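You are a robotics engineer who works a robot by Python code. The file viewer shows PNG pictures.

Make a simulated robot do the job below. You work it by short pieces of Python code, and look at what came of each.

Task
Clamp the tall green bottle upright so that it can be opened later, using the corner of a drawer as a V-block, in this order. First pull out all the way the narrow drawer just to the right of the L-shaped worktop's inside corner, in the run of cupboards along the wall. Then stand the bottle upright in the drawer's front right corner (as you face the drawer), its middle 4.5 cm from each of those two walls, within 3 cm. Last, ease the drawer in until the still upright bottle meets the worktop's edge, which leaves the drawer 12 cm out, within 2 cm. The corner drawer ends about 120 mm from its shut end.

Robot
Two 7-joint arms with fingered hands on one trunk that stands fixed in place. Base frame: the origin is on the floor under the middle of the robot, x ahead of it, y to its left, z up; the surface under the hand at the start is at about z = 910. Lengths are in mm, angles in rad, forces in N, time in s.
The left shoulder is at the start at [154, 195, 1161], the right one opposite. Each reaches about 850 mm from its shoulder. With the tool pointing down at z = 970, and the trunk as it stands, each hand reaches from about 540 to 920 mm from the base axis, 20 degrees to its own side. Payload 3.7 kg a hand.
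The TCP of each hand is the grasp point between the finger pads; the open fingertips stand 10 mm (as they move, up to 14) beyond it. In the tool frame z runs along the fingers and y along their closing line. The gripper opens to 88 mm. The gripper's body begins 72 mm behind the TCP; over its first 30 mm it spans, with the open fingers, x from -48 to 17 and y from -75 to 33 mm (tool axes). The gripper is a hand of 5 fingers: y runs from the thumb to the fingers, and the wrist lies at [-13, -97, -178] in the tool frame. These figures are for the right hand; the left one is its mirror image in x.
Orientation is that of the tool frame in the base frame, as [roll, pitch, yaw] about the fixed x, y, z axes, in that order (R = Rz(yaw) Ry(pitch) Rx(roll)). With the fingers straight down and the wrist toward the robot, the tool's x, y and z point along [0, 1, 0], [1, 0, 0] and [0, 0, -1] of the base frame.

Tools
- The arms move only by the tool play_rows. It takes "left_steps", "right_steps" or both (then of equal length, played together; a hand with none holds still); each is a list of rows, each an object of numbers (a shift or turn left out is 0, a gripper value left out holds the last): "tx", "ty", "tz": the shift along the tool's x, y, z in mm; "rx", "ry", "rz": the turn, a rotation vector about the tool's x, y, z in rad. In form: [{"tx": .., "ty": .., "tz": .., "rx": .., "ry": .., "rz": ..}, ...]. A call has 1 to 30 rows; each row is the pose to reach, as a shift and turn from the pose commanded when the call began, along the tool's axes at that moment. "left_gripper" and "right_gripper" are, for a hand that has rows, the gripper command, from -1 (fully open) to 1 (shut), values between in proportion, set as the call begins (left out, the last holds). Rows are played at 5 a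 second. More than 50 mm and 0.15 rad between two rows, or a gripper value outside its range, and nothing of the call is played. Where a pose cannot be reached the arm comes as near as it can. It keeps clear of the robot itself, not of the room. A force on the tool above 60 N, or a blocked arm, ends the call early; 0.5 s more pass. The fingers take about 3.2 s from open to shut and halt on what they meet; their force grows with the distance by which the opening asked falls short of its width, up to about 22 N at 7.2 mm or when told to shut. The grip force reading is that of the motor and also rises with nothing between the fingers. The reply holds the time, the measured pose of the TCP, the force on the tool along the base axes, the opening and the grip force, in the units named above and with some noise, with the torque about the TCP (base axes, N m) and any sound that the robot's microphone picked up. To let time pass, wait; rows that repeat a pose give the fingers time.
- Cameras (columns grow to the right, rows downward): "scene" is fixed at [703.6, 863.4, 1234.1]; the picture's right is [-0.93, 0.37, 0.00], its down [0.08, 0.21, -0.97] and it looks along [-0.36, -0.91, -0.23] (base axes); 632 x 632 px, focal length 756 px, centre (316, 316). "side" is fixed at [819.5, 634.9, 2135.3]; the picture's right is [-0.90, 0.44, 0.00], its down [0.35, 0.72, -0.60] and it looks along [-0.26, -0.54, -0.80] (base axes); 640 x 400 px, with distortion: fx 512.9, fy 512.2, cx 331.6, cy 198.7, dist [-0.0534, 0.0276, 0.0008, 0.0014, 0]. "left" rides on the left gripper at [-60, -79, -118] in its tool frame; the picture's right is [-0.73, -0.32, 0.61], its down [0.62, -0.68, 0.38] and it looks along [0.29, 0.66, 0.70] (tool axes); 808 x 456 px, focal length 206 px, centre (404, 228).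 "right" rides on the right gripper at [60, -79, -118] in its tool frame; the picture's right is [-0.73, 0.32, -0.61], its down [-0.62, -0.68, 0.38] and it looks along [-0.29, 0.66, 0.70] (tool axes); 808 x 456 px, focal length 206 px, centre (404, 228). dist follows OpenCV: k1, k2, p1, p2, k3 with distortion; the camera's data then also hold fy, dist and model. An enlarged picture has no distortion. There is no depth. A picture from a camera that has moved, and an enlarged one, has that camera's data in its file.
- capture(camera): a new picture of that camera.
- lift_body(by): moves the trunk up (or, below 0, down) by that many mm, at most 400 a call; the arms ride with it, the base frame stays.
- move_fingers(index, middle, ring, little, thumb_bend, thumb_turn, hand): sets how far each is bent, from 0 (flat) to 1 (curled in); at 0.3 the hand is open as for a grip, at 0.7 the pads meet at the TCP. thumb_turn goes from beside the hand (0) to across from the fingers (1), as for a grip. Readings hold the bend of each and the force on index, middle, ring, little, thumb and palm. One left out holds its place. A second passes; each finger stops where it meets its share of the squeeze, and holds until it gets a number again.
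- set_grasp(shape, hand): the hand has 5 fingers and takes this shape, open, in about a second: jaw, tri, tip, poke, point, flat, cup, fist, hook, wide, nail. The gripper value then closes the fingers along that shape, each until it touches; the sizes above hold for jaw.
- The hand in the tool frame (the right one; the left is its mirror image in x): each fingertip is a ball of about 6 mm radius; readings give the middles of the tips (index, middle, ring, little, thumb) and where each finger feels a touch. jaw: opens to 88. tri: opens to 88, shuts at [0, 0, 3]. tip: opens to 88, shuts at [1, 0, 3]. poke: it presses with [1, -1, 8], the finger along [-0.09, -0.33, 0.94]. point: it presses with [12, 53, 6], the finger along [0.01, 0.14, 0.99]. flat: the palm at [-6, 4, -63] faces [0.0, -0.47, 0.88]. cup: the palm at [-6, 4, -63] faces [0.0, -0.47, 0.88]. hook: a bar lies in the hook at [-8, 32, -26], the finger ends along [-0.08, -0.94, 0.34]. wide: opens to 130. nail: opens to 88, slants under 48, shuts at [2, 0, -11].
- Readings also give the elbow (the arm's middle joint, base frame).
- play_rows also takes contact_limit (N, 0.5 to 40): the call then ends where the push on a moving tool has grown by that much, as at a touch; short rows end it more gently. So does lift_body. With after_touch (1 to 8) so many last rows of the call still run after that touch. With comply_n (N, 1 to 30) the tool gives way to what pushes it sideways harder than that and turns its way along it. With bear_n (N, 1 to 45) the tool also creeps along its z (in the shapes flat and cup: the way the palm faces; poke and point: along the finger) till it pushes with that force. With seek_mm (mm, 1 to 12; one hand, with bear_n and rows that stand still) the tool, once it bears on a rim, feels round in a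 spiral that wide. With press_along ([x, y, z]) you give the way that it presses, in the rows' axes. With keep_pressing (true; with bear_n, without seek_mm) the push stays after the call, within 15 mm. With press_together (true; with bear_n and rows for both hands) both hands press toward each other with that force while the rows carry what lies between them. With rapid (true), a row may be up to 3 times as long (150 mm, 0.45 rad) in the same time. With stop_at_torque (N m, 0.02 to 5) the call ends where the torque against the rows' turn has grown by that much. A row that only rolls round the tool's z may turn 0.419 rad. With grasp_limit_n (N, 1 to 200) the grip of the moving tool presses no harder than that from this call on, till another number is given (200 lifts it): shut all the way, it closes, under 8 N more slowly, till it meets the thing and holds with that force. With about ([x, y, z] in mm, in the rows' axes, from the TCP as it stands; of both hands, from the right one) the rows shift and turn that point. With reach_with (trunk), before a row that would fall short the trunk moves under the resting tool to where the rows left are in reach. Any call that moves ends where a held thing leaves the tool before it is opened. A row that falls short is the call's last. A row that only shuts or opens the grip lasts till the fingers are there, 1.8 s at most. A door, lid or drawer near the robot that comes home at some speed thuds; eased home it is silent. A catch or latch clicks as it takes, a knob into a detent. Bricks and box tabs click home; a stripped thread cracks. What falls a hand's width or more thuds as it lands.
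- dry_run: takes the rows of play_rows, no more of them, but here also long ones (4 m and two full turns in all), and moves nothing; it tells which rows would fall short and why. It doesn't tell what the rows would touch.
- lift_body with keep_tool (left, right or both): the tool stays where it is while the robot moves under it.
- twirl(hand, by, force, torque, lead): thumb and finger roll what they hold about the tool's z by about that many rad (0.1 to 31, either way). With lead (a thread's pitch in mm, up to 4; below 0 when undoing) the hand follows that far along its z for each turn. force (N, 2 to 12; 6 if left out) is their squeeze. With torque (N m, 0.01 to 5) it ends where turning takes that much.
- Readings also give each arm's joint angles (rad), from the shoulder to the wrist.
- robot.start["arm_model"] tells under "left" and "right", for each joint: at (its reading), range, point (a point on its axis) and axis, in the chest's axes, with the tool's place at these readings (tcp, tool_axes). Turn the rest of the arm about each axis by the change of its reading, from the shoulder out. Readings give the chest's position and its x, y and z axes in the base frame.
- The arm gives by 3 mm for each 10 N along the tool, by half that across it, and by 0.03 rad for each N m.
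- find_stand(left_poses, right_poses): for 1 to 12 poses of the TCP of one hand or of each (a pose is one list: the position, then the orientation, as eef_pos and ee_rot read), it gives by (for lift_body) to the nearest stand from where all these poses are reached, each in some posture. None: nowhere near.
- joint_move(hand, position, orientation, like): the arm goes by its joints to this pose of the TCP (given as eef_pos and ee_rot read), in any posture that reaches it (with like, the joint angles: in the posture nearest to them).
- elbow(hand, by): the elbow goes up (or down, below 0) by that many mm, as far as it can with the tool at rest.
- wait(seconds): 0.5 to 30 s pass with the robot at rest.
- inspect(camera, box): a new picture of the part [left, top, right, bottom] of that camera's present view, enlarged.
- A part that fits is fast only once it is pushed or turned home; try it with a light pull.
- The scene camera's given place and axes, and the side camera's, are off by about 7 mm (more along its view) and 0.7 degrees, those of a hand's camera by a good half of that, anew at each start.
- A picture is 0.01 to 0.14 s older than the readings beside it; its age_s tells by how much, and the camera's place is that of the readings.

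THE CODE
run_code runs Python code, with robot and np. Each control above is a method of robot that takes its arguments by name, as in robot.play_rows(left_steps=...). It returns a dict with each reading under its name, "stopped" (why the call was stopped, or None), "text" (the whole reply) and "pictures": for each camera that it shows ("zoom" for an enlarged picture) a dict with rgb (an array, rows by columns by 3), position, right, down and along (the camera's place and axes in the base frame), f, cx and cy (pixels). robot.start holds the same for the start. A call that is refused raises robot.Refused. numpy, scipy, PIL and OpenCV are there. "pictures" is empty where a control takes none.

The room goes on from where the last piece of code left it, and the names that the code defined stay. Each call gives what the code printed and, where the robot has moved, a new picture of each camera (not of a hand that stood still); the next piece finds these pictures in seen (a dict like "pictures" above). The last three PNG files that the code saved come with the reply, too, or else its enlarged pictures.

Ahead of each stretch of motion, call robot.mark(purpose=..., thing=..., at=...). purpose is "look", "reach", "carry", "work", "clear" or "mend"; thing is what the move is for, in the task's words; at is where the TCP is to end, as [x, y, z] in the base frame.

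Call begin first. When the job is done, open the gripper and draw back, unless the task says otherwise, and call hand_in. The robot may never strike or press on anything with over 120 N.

Request:
begin()

```text
The code runs in /workdir/runs/start0.
time: 0.0
left_eef_pos: [517.3, 183.6, 1218.2]
left_ee_rot: [3.141, 0.0, 1.569]
left_ft_force: [0.4, 0.5, -0.3]
left_wrist_torque: [-0.03, 0.0, 0.02]
left_opening: 87.4
left_finger_force: 0.1
left_shape: jaw
left_bend: [0.3, 0.3, 0.3, 0.3, 0.3, 0.97]
left_finger forces: [0.0, 0.0, 0.0, 0.0, 0.0, 0.1]
left_fingertips: [[-5.2, 49.5, 1.6], [8.8, 50.1, 3.0], [22.6, 50.2, 0.1], [36.4, 48.1, -15.7], [-0.8, -49.5, 1.1]]
left_joint angles: [2.046, 0.876, -0.831, 2.161, 1.454, -2.011, 1.133]
left_elbow: [381.6, 436.4, 1209.1]
right_eef_pos: [471.4, -246.6, 1250.2]
right_ee_rot: [-3.141, -0.001, 1.572]
right_ft_force: [-0.4, -1.1, -0.5]
right_wrist_torque: [0.01, 0.0, 0.01]
right_opening: 87.6
right_finger_force: 0.0
right_shape: jaw
right_bend: [0.3, 0.3, 0.3, 0.3, 0.3, 0.97]
right_finger forces: [0.0, 0.1, 0.0, 0.0, 0.0, 0.0]
right_fingertips: [[4.3, 48.5, 2.7], [-8.5, 50.5, 3.3], [-23.6, 50.0, -0.3], [-35.9, 48.2, -16.4], [0.1, -49.9, 1.2]]
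right_joint angles: [2.154, 1.089, -0.789, 2.171, -1.503, 2.011, -2.119]
right_elbow: [318.9, -478.4, 1219.7]
trunk travel left (down, up): [-182.0, 233.0]
chest position: [136.0, 0.1, 1167.8]
chest axes: [[0.936, 0.0002, -0.3519], [-0.0002, 1.0, 0.0], [0.3519, 0.0001, 0.936]]
at 0 s; pictures: scene, right, left, side
```

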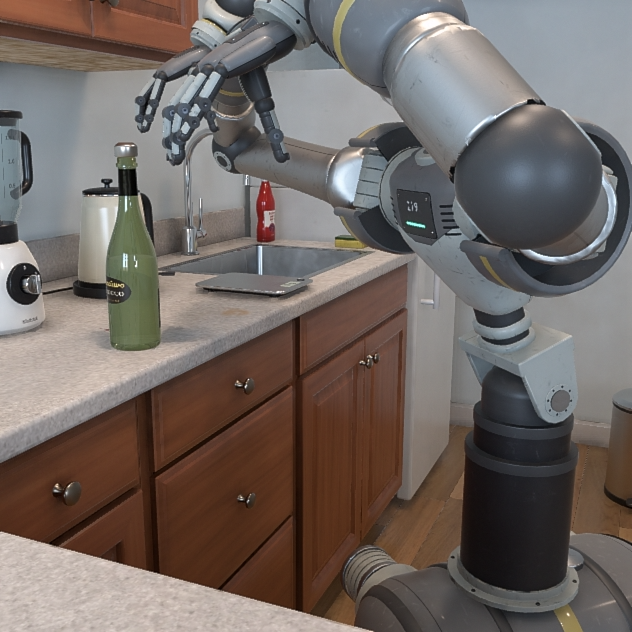

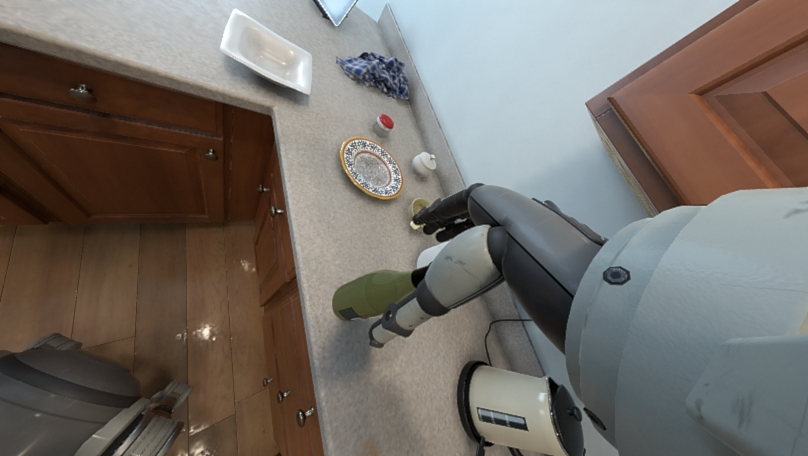

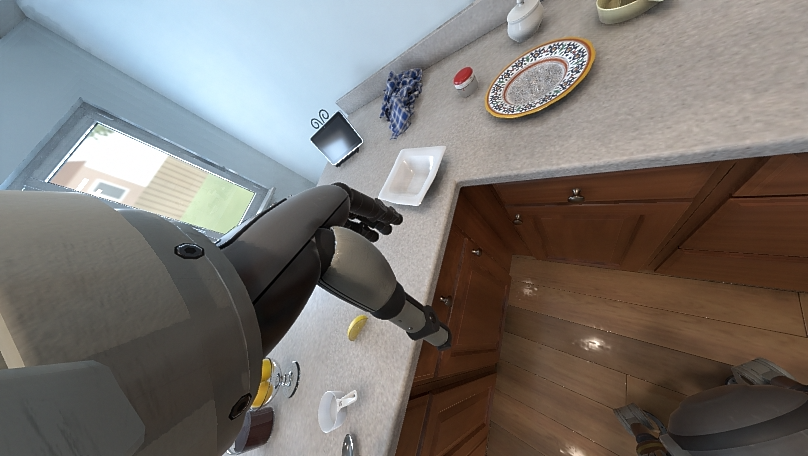

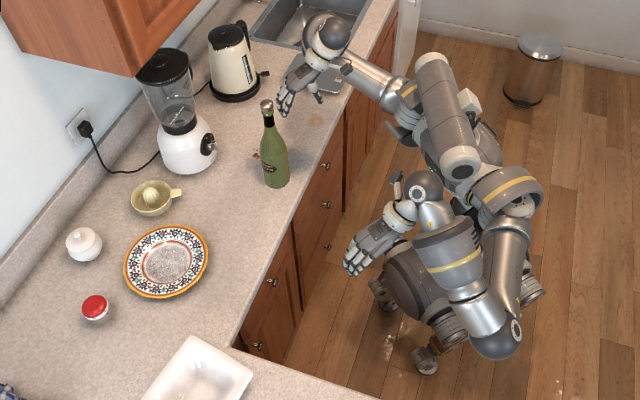

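```python
import json
s=robot.start
print(s.keys())
for k,v in s['pictures'].items():
    print(k,{a:(b if a!='rgb' else b.shape) for a,b in v.items()})
print(json.dumps(s['arm_model'],default=lambda x:np.round(x,3).tolist()))
from PIL import Image
for k in ['scene','left','side']:
    im=Image.fromarray(s['pictures'][k]['rgb']); im=im.resize((im.width*2,im.height*2),Image.LANCZOS); im.save(k+'.png')
```

```text
dict_keys(['stopped', 'text', 'time', 'left_eef_pos', 'left_ee_rot', 'left_ft_force', 'left_wrist_torque', 'left_opening', 'left_finger_force', 'left_shape', 'left_bend', 'left_finger forces', 'left_fingertips', 'left_joint angles', 'left_elbow', 'right_eef_pos', 'right_ee_rot', 'right_ft_force', 'right_wrist_torque', 'right_opening', 'right_finger_force', 'right_shape', 'right_bend', 'right_finger forces', 'right_fingertips', 'right_joint angles', 'right_elbow', 'trunk travel left (down, up)', 'chest position', 'chest axes', 'pictures', 'arm_model'])
scene {'position': array([ 703.6,  863.4, 1234.1]), 'right': array([-0.93  ,  0.3676,  0.    ]), 'down': array([ 0.0843,  0.2133, -0.9733]), 'along': array([-0.3578, -0.9052, -0.2293]), 'f': 756.1, 'cx': 316.0, 'cy': 316.0, 'age_s': 0.041, 'rgb': (632, 632, 3)}
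right {'position': array([ 393.6, -186.5, 1367.7]), 'right': array([ 0.3211, -0.7268,  0.6072]), 'down': array([-0.682 , -0.6223, -0.3842]), 'along': array([ 0.6571, -0.2907, -0.6955]), 'f': 205.8, 'cx': 404.0, 'cy': 228.0, 'age_s': 0.013, 'rgb': (456, 808, 3)}
left {'position': array([ 438.5,  124.8, 1335.4]), 'right': array([-0.3225, -0.7257, -0.6077]), 'down': array([-0.6813,  0.6236, -0.3833]), 'along': array([ 0.6571,  0.2904, -0.6956]), 'f': 205.8, 'cx': 404.0, 'cy': 228.0, 'age_s': 0.04, 'rgb': (456, 808, 3)}
side {'position': array([ 819.5,  634.9, 2135.3]), 'right': array([-0.8983,  0.4393,  0.    ]), 'down': array([ 0.3513,  0.7184, -0.6004]), 'along': array([-0.2638, -0.5394, -0.7997]), 'f': 512.9, 'cx': 331.6, 'cy': 198.7, 'fy': 512.2, 'dist': array([-0.0534,  0.0276,  0.0008,  0.0014,  0.    ]), 'model': 'radial', 'age_s': 0.099, 'rgb': (400, 640, 3)}
{"left": {"at": [2.04465, 0.87616, -0.8299, 2.16054, 1.45351, -2.0101, 1.13324], "range": [[-1.15192, 2.96706], [-0.40143, 2.56563], [-2.56563, 2.56563], [0.03491, 2.51327], [-2.86234, 2.86234], [-2.00713, 2.00713], [-3.00197, 3.00197]], "point": [[20.0, 125.0, 0.0], [20.0, 195.0, 0.0], [76.9, 271.7, 29.2], [215.4, 436.5, 123.0], [217.8, 367.2, 198.8], [185.8, 196.0, 314.1], [232.2, 196.0, 284.6]], "axis": [[0.0, -1.0, 0.0], [-0.4564, 0.0, 0.8898], [-0.5695, -0.7683, -0.2921], [0.7982, -0.432, -0.4199], [0.1535, 0.8198, -0.5517], [-0.4851, -0.4239, -0.7649], [-0.8444, -0.0002, 0.5357]], "slides": [false, false, false, false, false, false, false], "tcp": [339.0, 183.4, 181.8], "tool_axes": [[-0.0002, 1.0, -0.0001], [0.936, 0.0002, 0.352], [0.352, 0.0, -0.936]]}, "right": {"at": [2.15374, 1.08926, -0.78889, 2.17171, -1.50308, 2.00992, -2.11918], "range": [[-1.15192, 2.96706], [-0.40143, 2.56563], [-2.56563, 2.56563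], [0.03491, 2.51327], [-2.86234, 2.86234], [-2.00713, 2.00713], [-3.00197, 3.00197]], "point": [[20.0, -125.0, 0.0], [20.0, -195.0, 0.0], [58.6, -283.5, 25.5], [152.8, -480.1, 112.9], [154.3, -420.6, 196.6], [132.2, -259.3, 327.6], [178.7, -259.3, 298.1]], "axis": [[0.0, -1.0, 0.0], [0.5505, 0.0, -0.8348], [0.3867, -0.8863, 0.255], [-0.912, -0.3264, 0.2485], [-0.1056, 0.7721, 0.6266], [-0.4571, 0.5219, -0.7201], [0.8442, -0.0002, -0.536]], "slides": [false, false, false, false, false, false, false], "tcp": [285.5, -246.7, 195.2], "tool_axes": [[0.0005, 1.0, 0.0005], [0.9361, -0.0007, 0.3516], [0.3516, 0.0003, -0.9361]]}}
at 0 s; pictures: scene.png, left.png, side.png
```

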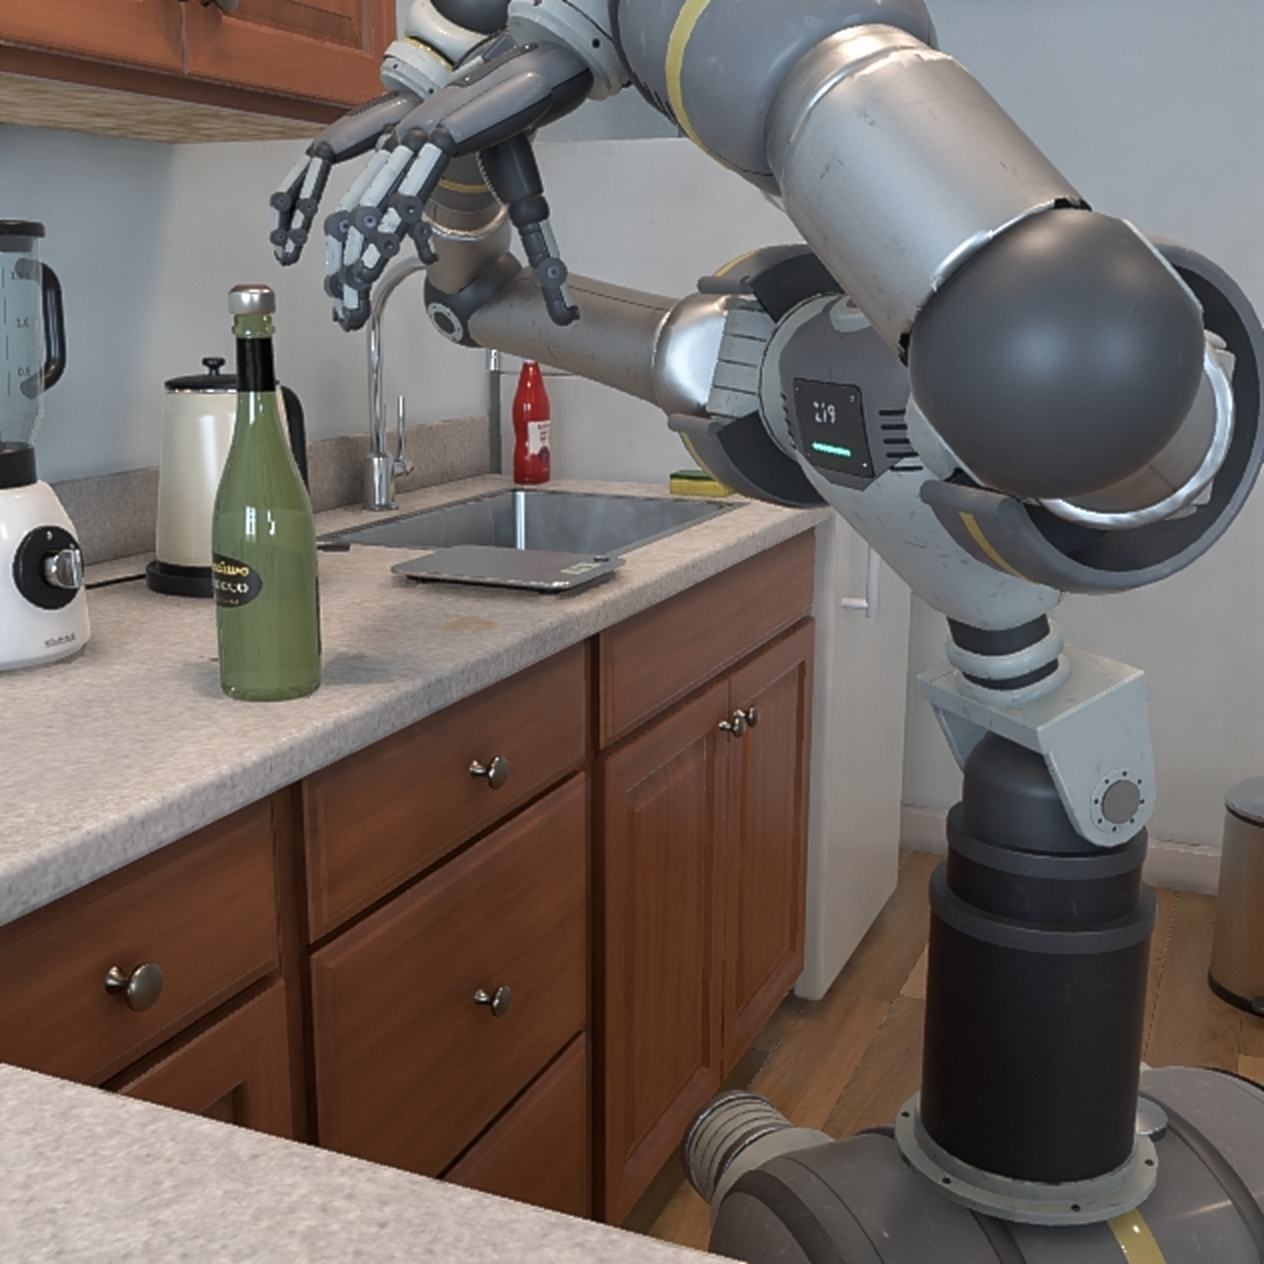

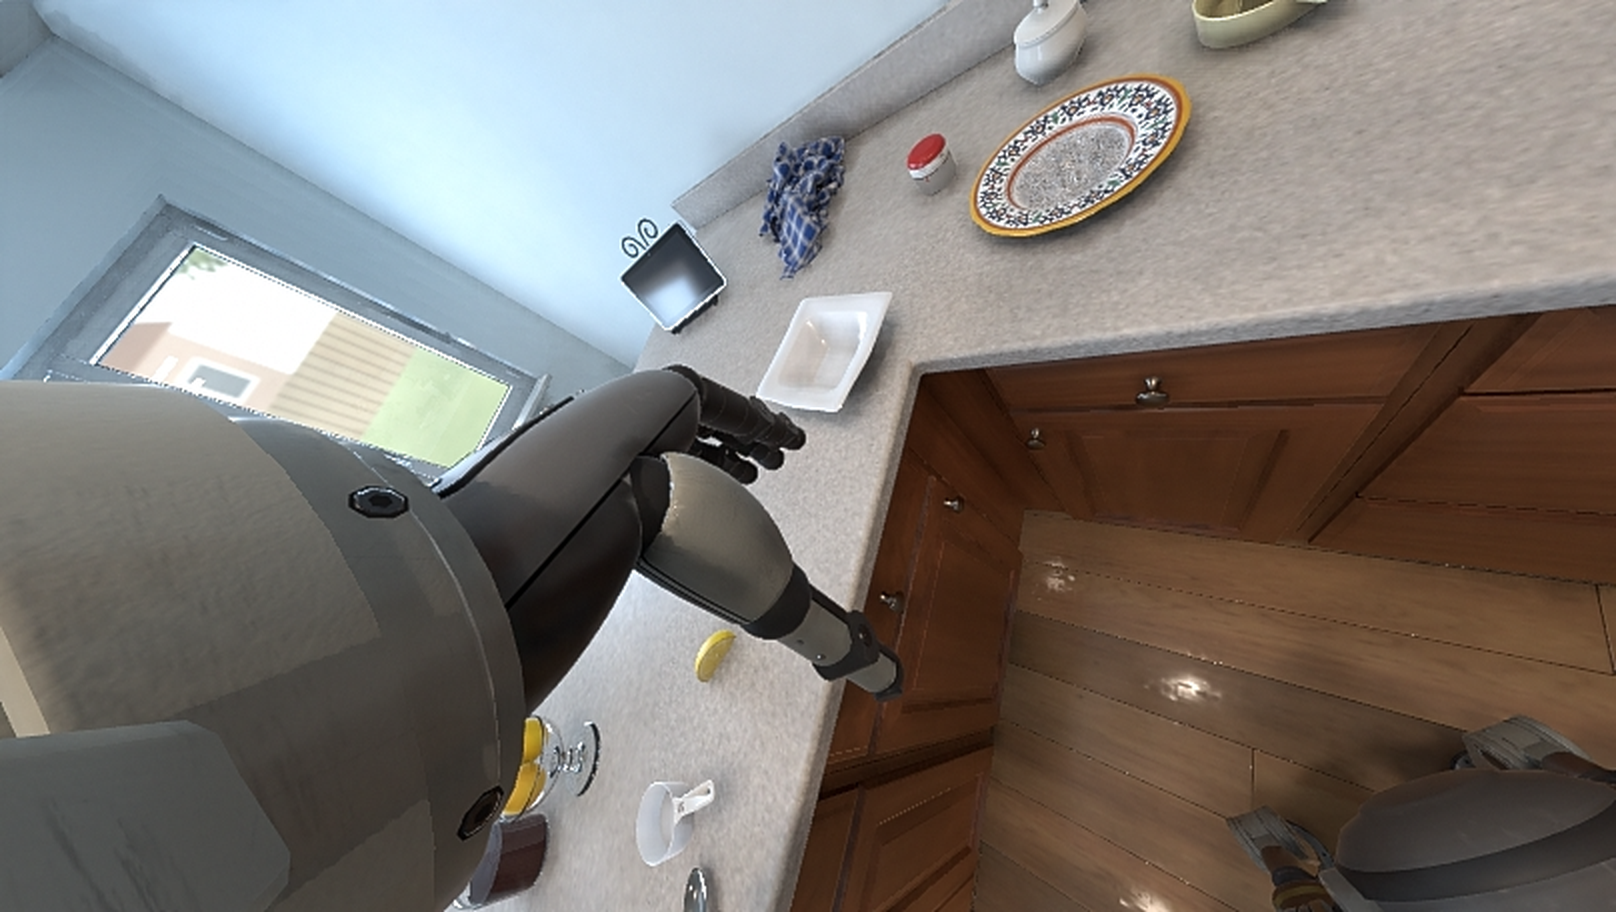

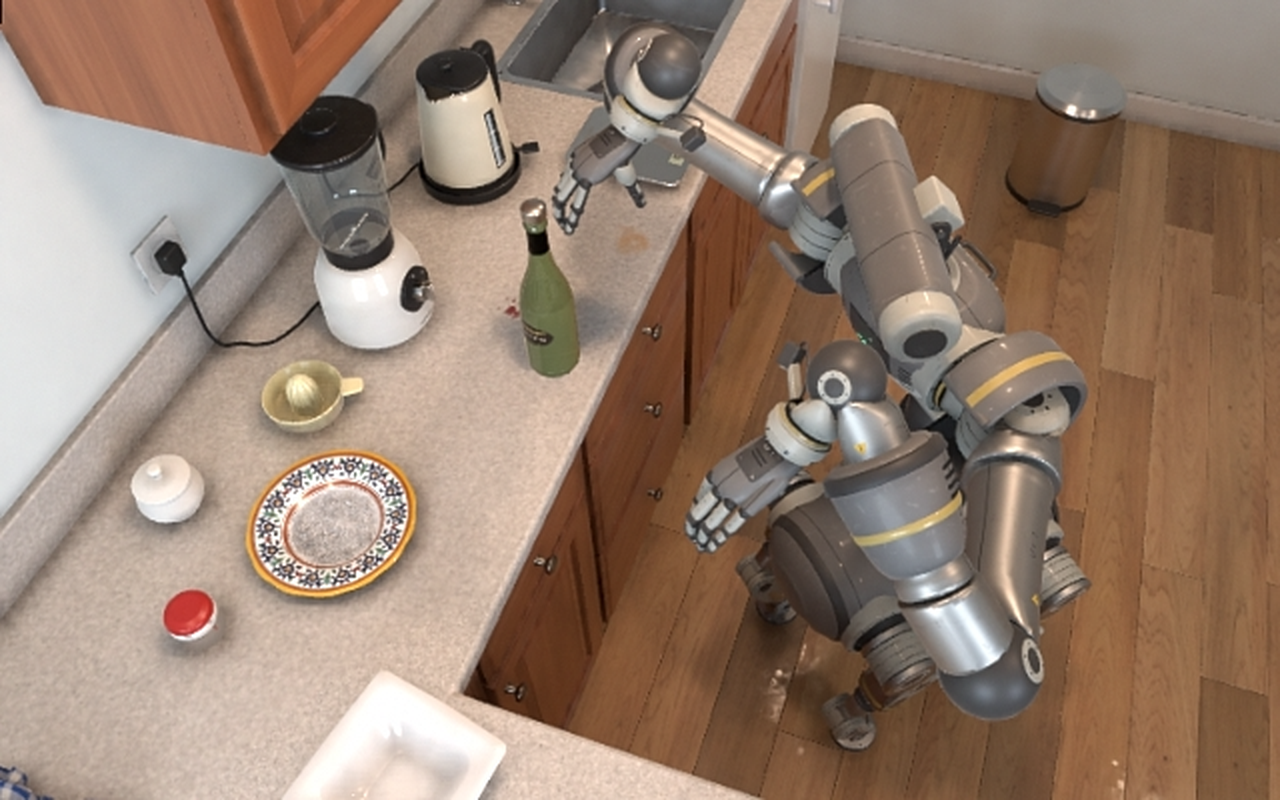

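```python
import cv2
from scipy.spatial.transform import Rotation as Rot
np.set_printoptions(precision=3,suppress=True,linewidth=160)
def ray(c,u,v):
    fy=c.get('fy',c['f'])
    x=(u-c['cx'])/c['f']; y=(v-c['cy'])/fy
    if c.get('dist') is not None:
        K=np.array([[c['f'],0,c['cx']],[0,fy,c['cy']],[0,0,1.]])
        x,y=cv2.undistortPoints(np.array([[[u,v]]],float),K,np.array(c['dist']))[0,0]
    d=np.array(c['along'])+x*np.array(c['right'])+y*np.array(c['down'])
    return np.array(c['position'],float),d/np.linalg.norm(d)
def proj(c,P):
    P=np.array(P,float)-c['position']
    X=np.array([P@c['right'],P@c['down'],P@c['along']])
    fy=c.get('fy',c['f'])
    if c.get('dist') is not None:
        K=np.array([[c['f'],0,c['cx']],[0,fy,c['cy']],[0,0,1.]])
        return cv2.projectPoints(X[None],np.zeros(3),np.zeros(3),K,np.array(c['dist']))[0].ravel()
    return np.array([c['cx']+c['f']*X[0]/X[2],c['cy']+fy*X[1]/X[2]])
def onz(c,u,v,z):
    o,d=ray(c,u,v); return o+d*(z-o[2])/d[2]
def onplane(c,u,v,p,n):
    o,d=ray(c,u,v); return o+d*((np.array(p)-o)@n)/(d@n)
def tri(obs):
    A=np.zeros((3,3));b=np.zeros(3);R=[]
    for c,u,v in obs:
        o,d=ray(c,u,v);M=np.eye(3)-np.outer(d,d);A+=M;b+=M@o;R.append((o,M))
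    P=np.linalg.solve(A,b)
    return P,[round(float(np.linalg.norm(M@(P-o))),1) for o,M in R]
P0=s['pictures'];sc,sd,lc,rc=P0['scene'],P0['side'],P0['left'],P0['right']
print('knob',tri([(sc,72,493),(sd,275,282),(lc,576,199),(rc,273,211)]))
print('knob2',tri([(sc,249,386),(sd,328.5,166),(rc,301,417)]))
print('corner',tri([(sd,231,346),(lc,458,184),(rc,274,110)]))
print('bottle top',tri([(sc,126,144),(sd,267,103)]))
for c,pts in [(sd,[(231,346),(292,221),(344,109)]),(sc,[(0,445),(150,378),(405,252)]),(lc,[(458,184),(800,148),(400,425)]),(rc,[(274,110),(327,450),(5,38)])]:
    print([onz(c,*p,905).round(0) for p in pts])
z1=robot.inspect(camera='scene',box=[0,380,200,580])['pictures']['zoom']
z2=robot.inspect(camera='scene',box=[20,130,250,360])['pictures']['zoom']
z3=robot.inspect(camera='side',box=[200,200,360,380])['pictures']['zoom']
for z in (z1,z2,z3): print({a:(b if a!='rgb' else b.shape) for a,b in z.items()})
```

```text
knob (array([664.955, -64.832, 799.974]), [2.9, 4.9, 1.7, 3.6])
knob2 (array([ 334.107, -396.371,  797.837]), [3.1, 7.4, 4.7])
corner (array([843.486, 102.435, 902.244]), [5.2, 4.1, 8.6])
bottle top (array([ 536.779, -330.923, 1225.63 ]), [3.3, 3.3])
[array([839., 106., 905.]), array([ 553., -173.,  905.]), array([ 204., -525.,  905.])]
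[array([741.,  12., 905.]), array([ 547., -168.,  905.]), array([ -359., -1108.,   905.])]
[array([838., 106., 905.]), array([ 514., -213.,  905.]), array([443., 494., 905.])]
[array([849.,  96., 905.]), array([ 325., -425.,  905.]), array([596., 330., 905.])]
{'position': array([ 703.6,  863.4, 1234.1]), 'right': array([-0.93 ,  0.368,  0.   ]), 'down': array([ 0.084,  0.213, -0.973]), 'along': array([-0.358, -0.905, -0.229]), 'f': 2389.2, 'cx': 998.6, 'cy': -202.2, 'age_s': 0.041, 'rgb': (632, 632, 3)}
{'position': array([ 703.6,  863.4, 1234.1]), 'right': array([-0.93 ,  0.368,  0.   ]), 'down': array([ 0.084,  0.213, -0.973]), 'along': array([-0.358, -0.905, -0.229]), 'f': 2077.5, 'cx': 813.4, 'cy': 511.1, 'age_s': 0.041, 'rgb': (632, 632, 3)}
{'position': array([ 819.5,  634.9, 2135.3]), 'right': array([-0.898,  0.439,  0.   ]), 'down': array([ 0.351,  0.718, -0.6  ]), 'along': array([-0.264, -0.539, -0.8  ]), 'f': 1118.6, 'cx': 433.9, 'cy': -2.9, 'age_s': 0.099, 'rgb': (397, 640, 3)}
at 0 s; pictures: 002_zoom.png, 003_zoom.png, 004_zoom.png
```

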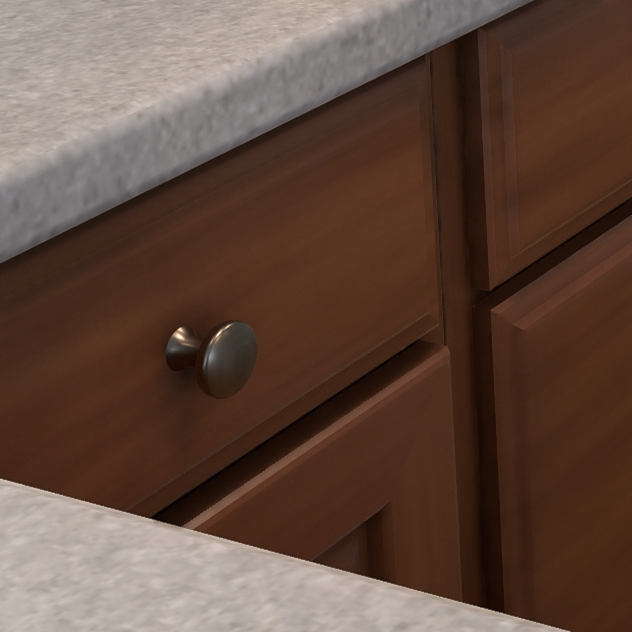

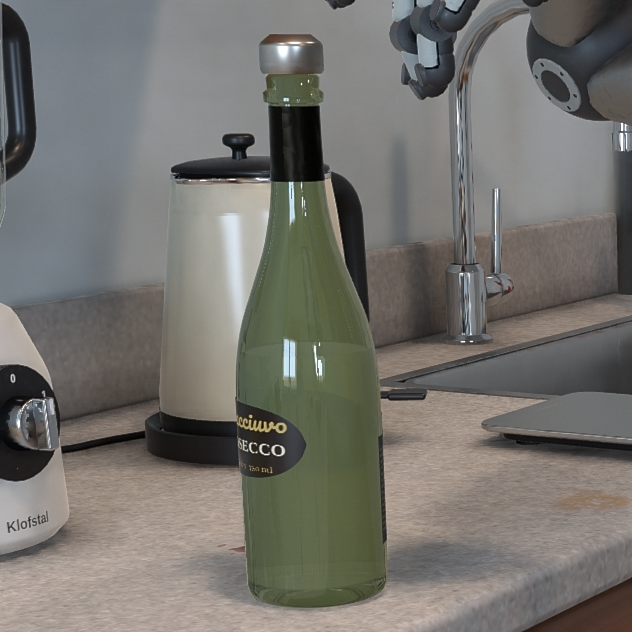

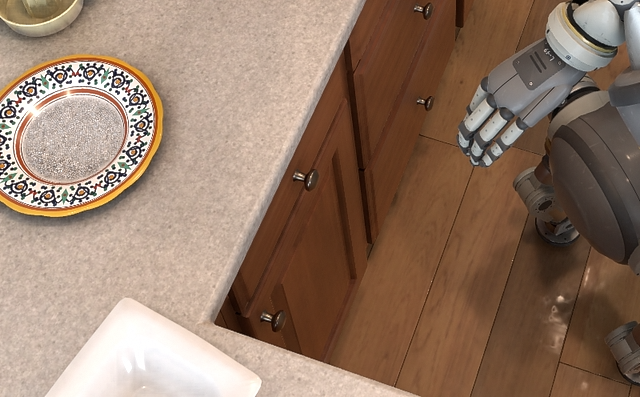

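```python
z4=robot.inspect(camera='left',box=[440,130,760,310])['pictures']['zoom']
z5=robot.inspect(camera='left',box=[510,160,644,236])['pictures']['zoom']
z6=robot.inspect(camera='right',box=[180,170,460,330])['pictures']['zoom']
for z in (z4,z5,z6): print({a:(b if a!='rgb' else b.shape) for a,b in z.items()})
```

```text
{'position': array([ 438.5,  124.8, 1335.4]), 'right': array([-0.323, -0.726, -0.608]), 'down': array([-0.681,  0.624, -0.383]), 'along': array([ 0.657,  0.29 , -0.696]), 'f': 519.7, 'cx': -90.9, 'cy': 248.2, 'age_s': 0.04, 'rgb': (456, 808, 3)}
{'position': array([ 438.5,  124.8, 1335.4]), 'right': array([-0.323, -0.726, -0.608]), 'down': array([-0.681,  0.624, -0.383]), 'along': array([ 0.657,  0.29 , -0.696]), 'f': 1234.9, 'cx': -634.0, 'cy': 408.0, 'age_s': 0.04, 'rgb': (456, 808, 3)}
{'position': array([ 393.6, -186.5, 1367.7]), 'right': array([ 0.321, -0.727,  0.607]), 'down': array([-0.682, -0.622, -0.384]), 'along': array([ 0.657, -0.291, -0.696]), 'f': 586.6, 'cx': 643.4, 'cy': 165.3, 'age_s': 0.013, 'rgb': (456, 808, 3)}
at 0 s; pictures: 005_zoom.png, 006_zoom.png, 007_zoom.png
```

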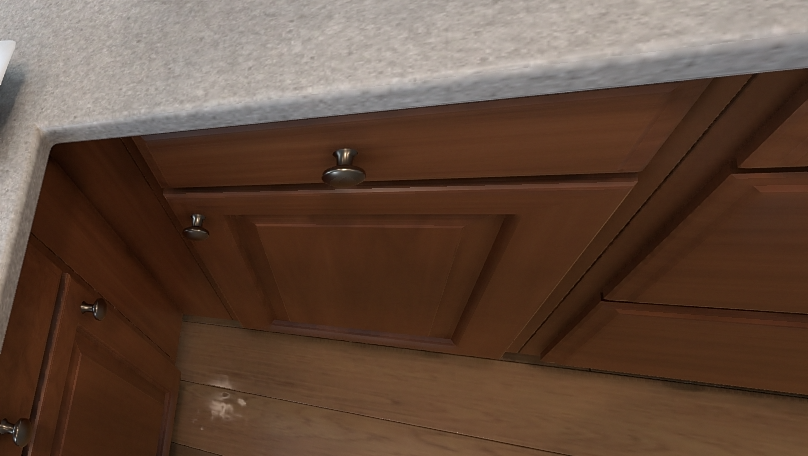

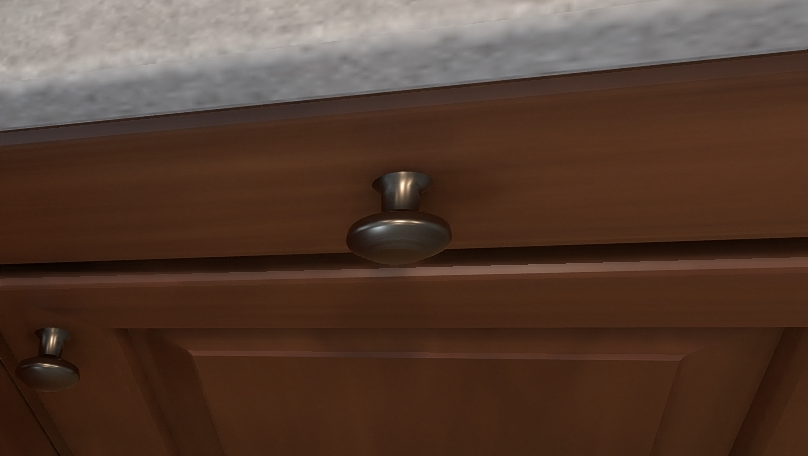

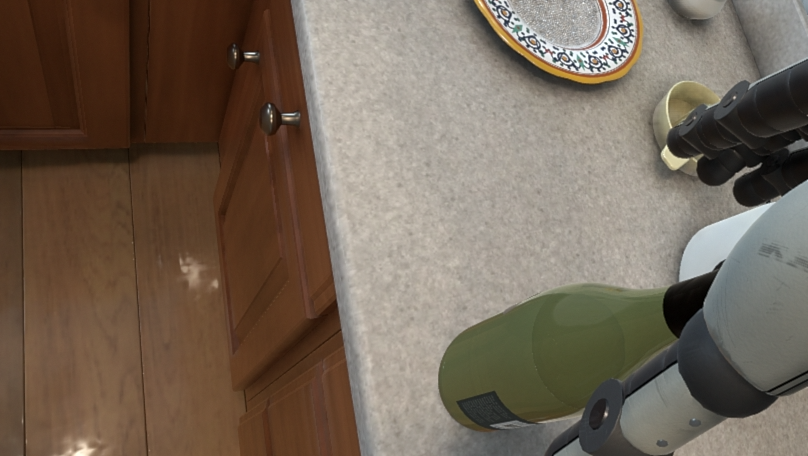

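```python
z7=robot.inspect(camera='scene',box=[110,40,310,240])['pictures']['zoom']
z8=robot.inspect(camera='side',box=[200,70,400,195])['pictures']['zoom']
z9=robot.inspect(camera='side',box=[255,215,395,302])['pictures']['zoom']
def pose(r,h):
    return np.array(r[h+'_eef_pos'],float),Rot.from_euler('xyz',r[h+'_ee_rot']).as_matrix()
for h in ['left','right']:
    p,R=pose(s,h)
    for t in s[h+'_fingertips']:
        P=p+R@np.array(t); print(h,P.round(1),proj(z7,P).round(1),proj(z8,P).round(1),proj(z9,P).round(1))
```

```text
left [ 566.8  178.3 1216.6] [208.7 372.9] [461.3 616.1] [408.9 225.2]
left [ 567.4  192.3 1215.2] [216.8 379.3] [470.2 634.6] [421.8 252. ]
left [ 567.5  206.1 1218.1] [226.2 369.8] [480.  649.6] [435.9 273.6]
left [ 565.5  219.9 1233.9] [242.4 309.9] [493.8 653.8] [455.8 279.6]
left [ 467.8  182.9 1217.1] [546.3 368.6] [597.4 563.7] [605.3 149.7]
right [ 519.9 -242.2 1247.5] [121.7 278.3] [272.1 149.9] [ 135.9 -447.3]
right [ 521.9 -255.  1246.9] [112.5 280.1] [263.4 140.9] [ 123.5 -460.2]
right [ 521.4 -270.1 1250.4] [107.8 272.3] [256.2 125.4] [ 113.1 -482.6]
right [ 519.7 -282.5 1266.5] [105.5 236.6] [250.6  99.8] [ 105.  -519.5]
right [ 421.5 -246.6 1249. ] [335.3 276. ] [383.4 107. ] [ 296.6 -509.2]
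at 0 s; pictures: 008_zoom.png, 009_zoom.png, 010_zoom.png
```

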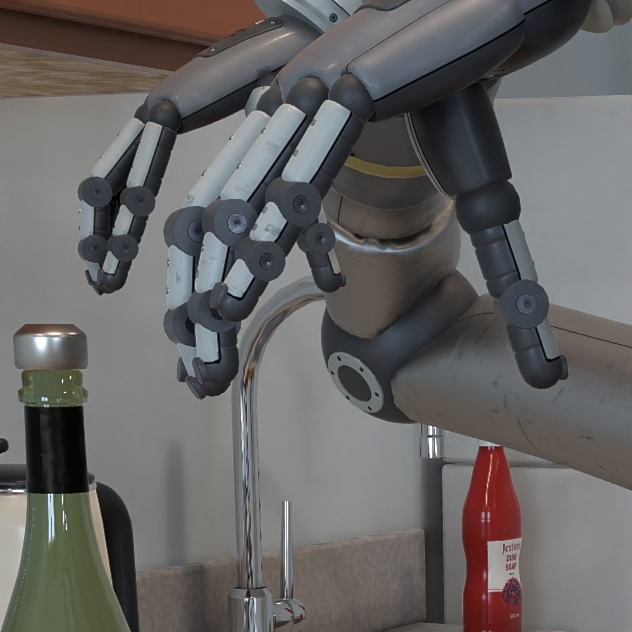

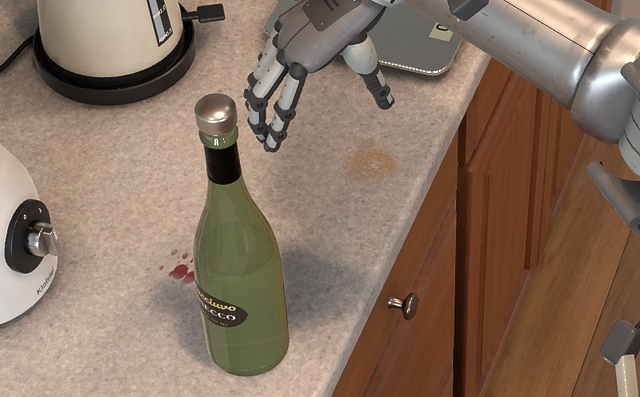

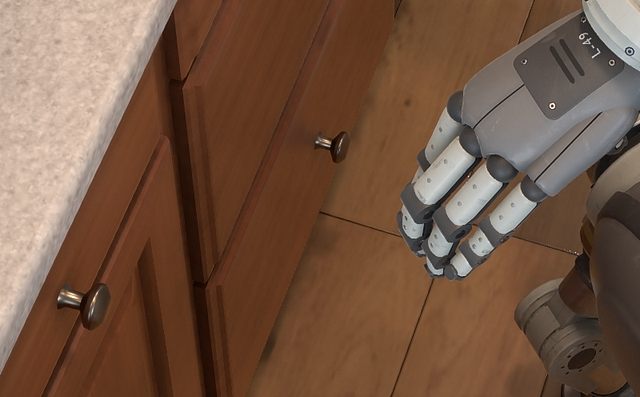

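```python
from scipy.optimize import least_squares
def adj(c,x):
    c2=dict(c);R=Rot.from_rotvec(x[3:6]).as_matrix()
    c2['position']=np.array(c['position'])+x[:3]
    for k in ('right','down','along'): c2[k]=R@np.array(c[k])
    return c2
CI={'sc':0,'sd':1,'lc':2,'rc':3}
obs={
'knob':[('sc',z1,227,359),('lc',z5,399,238),('rc',z6,270,119),('sd',z9,96,306)],
'kbase':[('sc',z1,181,348),('lc',z5,401,183),('rc',z6,297,119),('sd',z9,63,297)],
'dknob':[('lc',z5,47,373),('rc',z6,234,57),('sd',z3,278,321)],
'knob2':[('sd',z8,410,306),('sc',sc,249,386),('rc',rc,301,418)],
'cap':[('sc',z2,289,37),('sd',z8,215,104)],
'lth':[('sc',z7,542,371)],
'rth':[('sc',z7,329,279),('sd',z8,385,101)],
'rin':[('sd',z8,272,143),('sc',z7,113,280)],
'llit':[('sc',z7,235,305),('sd',z9,454,272)],
'dbr':[('sc',z1,440,330),('lc',z4,640,172)],
'nbl':[('sc',z1,489,291),('lc',z4,739,168)],
}
pl,Rl=pose(s,'left');pr,Rr=pose(s,'right')
known={'lth':pl+Rl@s['left_fingertips'][4],'rth':pr+Rr@s['right_fingertips'][4],'rin':pr+Rr@s['right_fingertips'][0],'llit':pl+Rl@s['left_fingertips'][3]}
names=list(obs)
X0=np.concatenate([np.zeros(24)]+[known[n] if n in known else tri([o[1:] for o in obs[n]])[0] for n in names])
def res(X):
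    r=[]
    for i in range(4):
        k=1 if i<2 else .6
        r+=list(X[6*i:6*i+3]/(5*k))+list(X[6*i+3:6*i+6]/(0.008*k))
    for j,n in enumerate(names):
        P=X[24+3*j:27+3*j]
        if n in known: r+=list((P-known[n])/1.5)
        for cn,c,u,v in obs[n]:
            c2=adj(c,X[6*CI[cn]:6*CI[cn]+6]);o,d=ray(c2,u,v);e=(P-o)-d*((P-o)@d);r+=list(e/1.0)
    return np.array(r)
sol=least_squares(res,X0);X=sol.x
print(X[:24].reshape(4,6),sol.cost)
PT={n:X[24+3*j:27+3*j] for j,n in enumerate(names)}
for n in PT:print(n,PT[n].round(1))
CX={k:X[6*i:6*i+6] for k,i in CI.items()}
d=PT['knob2']-PT['knob'];print(np.degrees(np.arctan2(d[1],d[0])))
```

```text
[[-0.088 -1.364 -2.422 -0.002  0.004 -0.003]
 [-2.833  1.318 -2.029  0.001 -0.004  0.001]
 [ 0.324  0.778  0.433  0.002  0.001  0.002]
 [-2.69   3.565  0.763  0.005  0.002 -0.001]] 6.3361595923848455
knob [663.1 -60.7 800.1]
kbase [679.4 -76.2 800.5]
dknob [767.8  43.5 661.1]
knob2 [ 333.7 -390.5  800. ]
cap [ 538.  -327.  1226.8]
lth [ 467.5  183.  1216.6]
rth [ 421.4 -246.7 1248.9]
rin [ 520.4 -243.1 1247.7]
llit [ 566.2  219.7 1234.4]
dbr [ 561.4 -205.5  730.4]
nbl [ 532.2 -235.2  732.4]
-134.95572228490755
at 0 s; pictures: none, as the robot has not moved
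```

```python
q=np.sqrt(.5)
A=np.array([-q,q,0]);Rr_=np.array([-q,-q,0]);Z=np.array([0,0,1.])
KM=np.array([A,Rr_,Z])   # rows: out, right, up (right-handed)
def K(P):return KM@np.array(P,float)
def B(k):return KM.T@np.array(k,float)
print(np.linalg.det(KM))
for n in PT:print(n,K(PT[n]).round(1))
c4=adj(z4,CX['lc']);c1=adj(z1,CX['sc']);c2=adj(z2,CX['sc']);c6=adj(z6,CX['rc']);c8=adj(z8,CX['sd']);c9=adj(z9,CX['sd']);c3=adj(z3,CX['sd']);c5=adj(z5,CX['lc'])
fa=B([-535,0,0])
print('front corners',[K(onplane(c4,*p,fa,A)).round(0) for p in [(165,189),(640,172),(712,79),(132,138)]])
print('front corners',[K(onplane(c1,*p,fa,A)).round(0) for p in [(440,330),(429,58)]])
# lower edge of worktop
for a in (-505,-515,-525):
    print(a,[K(onplane(c4,*p,B([a,0,0]),A)).round(0) for p in [(52,145),(400,109),(800,68)]],[K(onplane(c1,*p,B([a,0,0]),A)).round(0) for p in [(0,262),(430,53),(0,190)]])
print('edge sil right',[K(onz(c6,*p,880)).round(0) for p in [(291,0),(330,255),(361,450)]])
print('edge sil side',[K(onz(c9,*p,880)).round(0) for p in [(176,0),(0,375)]],[K(onz(c3,*p,900)).round(0) for p in [(215,323),(418,396)]])
print('other leg',[K(onz(adj(lc,CX['lc']),*p,872)).round(0) for p in [(461,187),(396,452)]])
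# bottle profile
cap=PT['cap'];n=cap-c2['position'];n[2]=0;n/=np.linalg.norm(n)
for v,l,r in [(40,260,322),(70,260,324),(80,267,319),(95,263,324),(108,268,320),(180,271,324),(220,268,332),(260,259,346),(300,247,362),(350,237,375),(400,236,380),(500,243,385),(580,247,387)]:
    a=onplane(c2,l,v,cap,n);b=onplane(c2,r,v,cap,n);print(v,((a+b)/2).round(1),np.linalg.norm(a-b).round(1))
print('base front',onplane(c2,318,606,cap-n*36,n),onz(c8,250,376,910),onz(c6,439,378,910))
# knob size
for p in [(346,238),(452,238),(383,200),(420,200),(372,184),(431,182)]: print(K(onz(c5,*p,800)).round(1))
for p in [(259,119),(279,119),(301,119),(268,102),(271,136)]: print('r',K(onz(c6,*p,800)).round(1))
```

```text
1.0
knob [-511.8 -426.   800.1]
kbase [-534.3 -426.6  800.5]
dknob [-512.1 -573.7  661.1]
knob2 [-512.1   40.2  800. ]
cap [-611.6 -149.2 1226.8]
lth [-201.2 -460.  1216.6]
rth [-472.4 -123.6 1248.9]
rin [-539.9 -196.1 1247.7]
llit [-245.  -555.7 1234.4]
dbr [-542.2 -251.7  730.4]
nbl [-542.6 -210.   732.4]
front corners [array([-535., -593.,  742.]), array([-535., -255.,  745.]), array([-535., -255.,  861.]), array([-535., -597.,  858.])]
front corners [array([-535., -260.,  735.]), array([-535., -258.,  869.])]
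-505 [array([-505., -659.,  905.]), array([-505., -393.,  908.]), array([-505., -244.,  909.])] [array([-505., -540.,  889.]), array([-505., -296.,  888.]), array([-505., -537.,  914.])]
-515 [array([-515., -668.,  890.]), array([-515., -393.,  893.]), array([-515., -239.,  894.])] [array([-515., -530.,  884.]), array([-515., -283.,  882.]), array([-515., -527.,  909.])]
-525 [array([-525., -678.,  875.]), array([-525., -393.,  878.]), array([-525., -233.,  878.])] [array([-525., -521.,  878.]), array([-525., -270.,  876.]), array([-525., -518.,  904.])]
edge sil right [array([-525., -503.,  880.]), array([-525., -271.,  880.]), array([-525., -127.,  880.])]
edge sil side [array([-525., -238.,  880.]), array([-524., -522.,  880.])] [array([-516., -673.,  900.]), array([-272., -675.,  900.])]
other leg [array([-527., -678.,  872.]), array([ 102., -678.,  872.])]
40 [ 537.4 -326.9 1225.1] 33.0
70 [ 537.7 -327.  1209. ] 34.1
80 [ 537.4 -326.9 1203.7] 27.8
95 [ 537.6 -327.  1195.6] 32.6
108 [ 537.7 -327.  1188.5] 27.8
180 [ 537.8 -327.  1149.3] 28.6
220 [ 537.6 -327.  1127.2] 34.7
260 [ 537.3 -326.9 1104.9] 47.4
300 [ 537.3 -326.9 1082.4] 62.9
350 [ 537.8 -327.  1054. ] 75.9
400 [ 538.1 -327.  1025.3] 79.6
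500 [ 537.7 -327.   967. ] 79.4
580 [ 538.4 -327.1  919.4] 79.1
base front [ 543.854 -291.477  913.619] [ 550.274 -294.424  910.   ] [ 520.416 -296.025  910.   ]
[-511.9 -441.7  800. ]
[-510.2 -410.9  800. ]
[-527.8 -431.5  800. ]
[-526.9 -420.7  800. ]
[-535.1 -435.2  800. ]
[-534.4 -417.9  800. ]
r [-504.  -426.2  800. ]
r [-519.8 -426.4  800. ]
r [-537.8 -426.5  800. ]
r [-512.8 -443.8  800. ]
r [-511.5 -409.1  800. ]
at 0 s; pictures: none, as the robot has not moved
```

```python
from scipy.spatial.transform import Slerp
from scipy.interpolate import CubicSpline
CMD={h:pose(s,h) for h in ('left','right')}
def rows_from(h,poses,base=None):
    p0,R0=base or CMD[h];out=[]
    for p,R in poses:
        t=R0.T@(np.array(p)-p0);w=Rot.from_matrix(R0.T@R).as_rotvec()
        out.append(dict(tx=float(t[0]),ty=float(t[1]),tz=float(t[2]),rx=float(w[0]),ry=float(w[1]),rz=float(w[2])))
    return out
def frame(y,z):
    z=np.array(z,float);z/=np.linalg.norm(z);y=np.array(y,float);y-=z*(y@z);y/=np.linalg.norm(y)
    return np.array([np.cross(y,z),y,z]).T
def Rknob(th):
    th=np.radians(th);return frame(-Rr_,-A*np.cos(th)-Z*np.sin(th))
def eul(R):return Rot.from_matrix(R).as_euler('xyz').tolist()
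for th in (15,25,35):
    R=Rknob(th)
    ps=[(B([-450,-426,830]),R),(B([-520,-426,800]),R)]+[(B([-520+d,-426,800]),R) for d in range(50,551,50)]
    print(th,robot.dry_run(left_steps=rows_from('left',ps))['text'])
def Rtop(yaw):
    y=np.radians(yaw);return frame([np.cos(y),np.sin(y),0],-Z)
def Rside(yaw,pit=0):
    y=np.radians(yaw);p=np.radians(pit);z=np.array([np.cos(y),np.sin(y),0]);return frame(np.cross(z,Z),z*np.cos(p)-Z*np.sin(p))
for y0,y1 in [(0,60),(0,90),(30,110)]:
    ps=[([538,-327,1260],Rtop(y0)),([538,-327,1185],Rtop(y0)),([538,-327,1215],Rtop(y0)),([480,-100,1215],Rtop((y0+y1)/2)),([380,80,1190],Rtop(y1)),([380,80,1020],Rtop(y1))]
    print('top',y0,y1,robot.dry_run(right_steps=rows_from('right',ps))['text'])
for y0,y1 in [(30,110),(45,135),(70,135)]:
    ps=[([538,-327,1260],Rside(y0)),([538,-327,1175],Rside(y0)),([538,-327,1215],Rside(y0)),([480,-100,1215],Rside((y0+y1)/2)),([380,80,1190],Rside(y1)),([380,80,1020],Rside(y1))]
    print('side',y0,y1,robot.dry_run(right_steps=rows_from('right',ps))['text'])
```

```text
15 every row is in reach
left fingertips at the last pose, as now bent (base frame): [[316.0, 354.0, 805.0], [315.0, 357.0, 791.0], [310.0, 361.0, 778.0], [295.0, 373.0, 770.0], [244.0, 286.0, 800.0]]
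25 every row is in reach
left fingertips at the last pose, as now bent (base frame): [[316.0, 354.0, 804.0], [314.0, 358.0, 791.0], [307.0, 364.0, 780.0], [292.0, 377.0, 775.0], [244.0, 286.0, 800.0]]
35 every row is in reach
left fingertips at the last pose, as now bent (base frame): [[317.0, 353.0, 803.0], [312.0, 359.0, 791.0], [305.0, 366.0, 782.0], [289.0, 380.0, 780.0], [244.0, 286.0, 800.0]]
top 0 60 right hand would fall short: row 5, 6 (row 5: the arm would meet the robot's body; short by 26.0 mm and 0.07 rad; another posture of the arm reaches the last pose; with reach_with the robot looks for a place from which the rows are in reach)
right fingertips at the last pose, as now bent (base frame): [[401.0, 125.0, 1017.0], [414.0, 119.0, 1016.0], [426.0, 112.0, 1019.0], [436.0, 103.0, 1035.0], [356.0, 37.0, 1018.0]]
top 0 90 every row is in reach
right fingertips at the last pose, as now bent (base frame): [[376.0, 129.0, 1017.0], [390.0, 130.0, 1016.0], [404.0, 130.0, 1019.0], [417.0, 128.0, 1035.0], [381.0, 30.0, 1018.0]]
top 30 110 right hand would fall short: row 6 (row 6: joint 6, 7 at its end (1 is at the shoulder); short by 167.0 mm and 0.0 rad; another posture of the arm reaches the last pose; with reach_with the robot looks for a place from which the rows are in reach)
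right fingertips at the last pose, as now bent (base frame): [[359.0, 124.0, 1017.0], [372.0, 130.0, 1016.0], [385.0, 135.0, 1019.0], [398.0, 137.0, 1035.0], [398.0, 33.0, 1018.0]]
side 30 110 right hand would fall short: row 1, 2, 3, 4, 5, 6 (row 1: joint 4 at its end (1 is at the shoulder); short by 15.0 mm and 0.279 rad; another posture of the arm reaches the last pose; with reach_with the robot looks for a place from which the rows are in reach)
right fingertips at the last pose, as now bent (base frame): [[426.0, 99.0, 1024.0], [427.0, 100.0, 1010.0], [428.0, 97.0, 996.0], [431.0, 81.0, 983.0], [333.0, 64.0, 1019.0]]
side 45 135 right hand would fall short: row 4, 5 (row 4: joint 4 at its end (1 is at the shoulder); short by 139.0 mm and 0.506 rad; another posture of the arm reaches the last pose; with reach_with the robot looks for a place from which the rows are in reach)
right fingertips at the last pose, as now bent (base frame): [[414.0, 116.0, 1024.0], [414.0, 117.0, 1010.0], [416.0, 115.0, 996.0], [426.0, 102.0, 983.0], [345.0, 45.0, 1019.0]]
side 70 135 every row is in reach
right fingertips at the last pose, as now bent (base frame): [[414.0, 116.0, 1024.0], [414.0, 117.0, 1010.0], [416.0, 115.0, 996.0], [426.0, 102.0, 983.0], [345.0, 45.0, 1019.0]]
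at 0 s; pictures: scene, side
```

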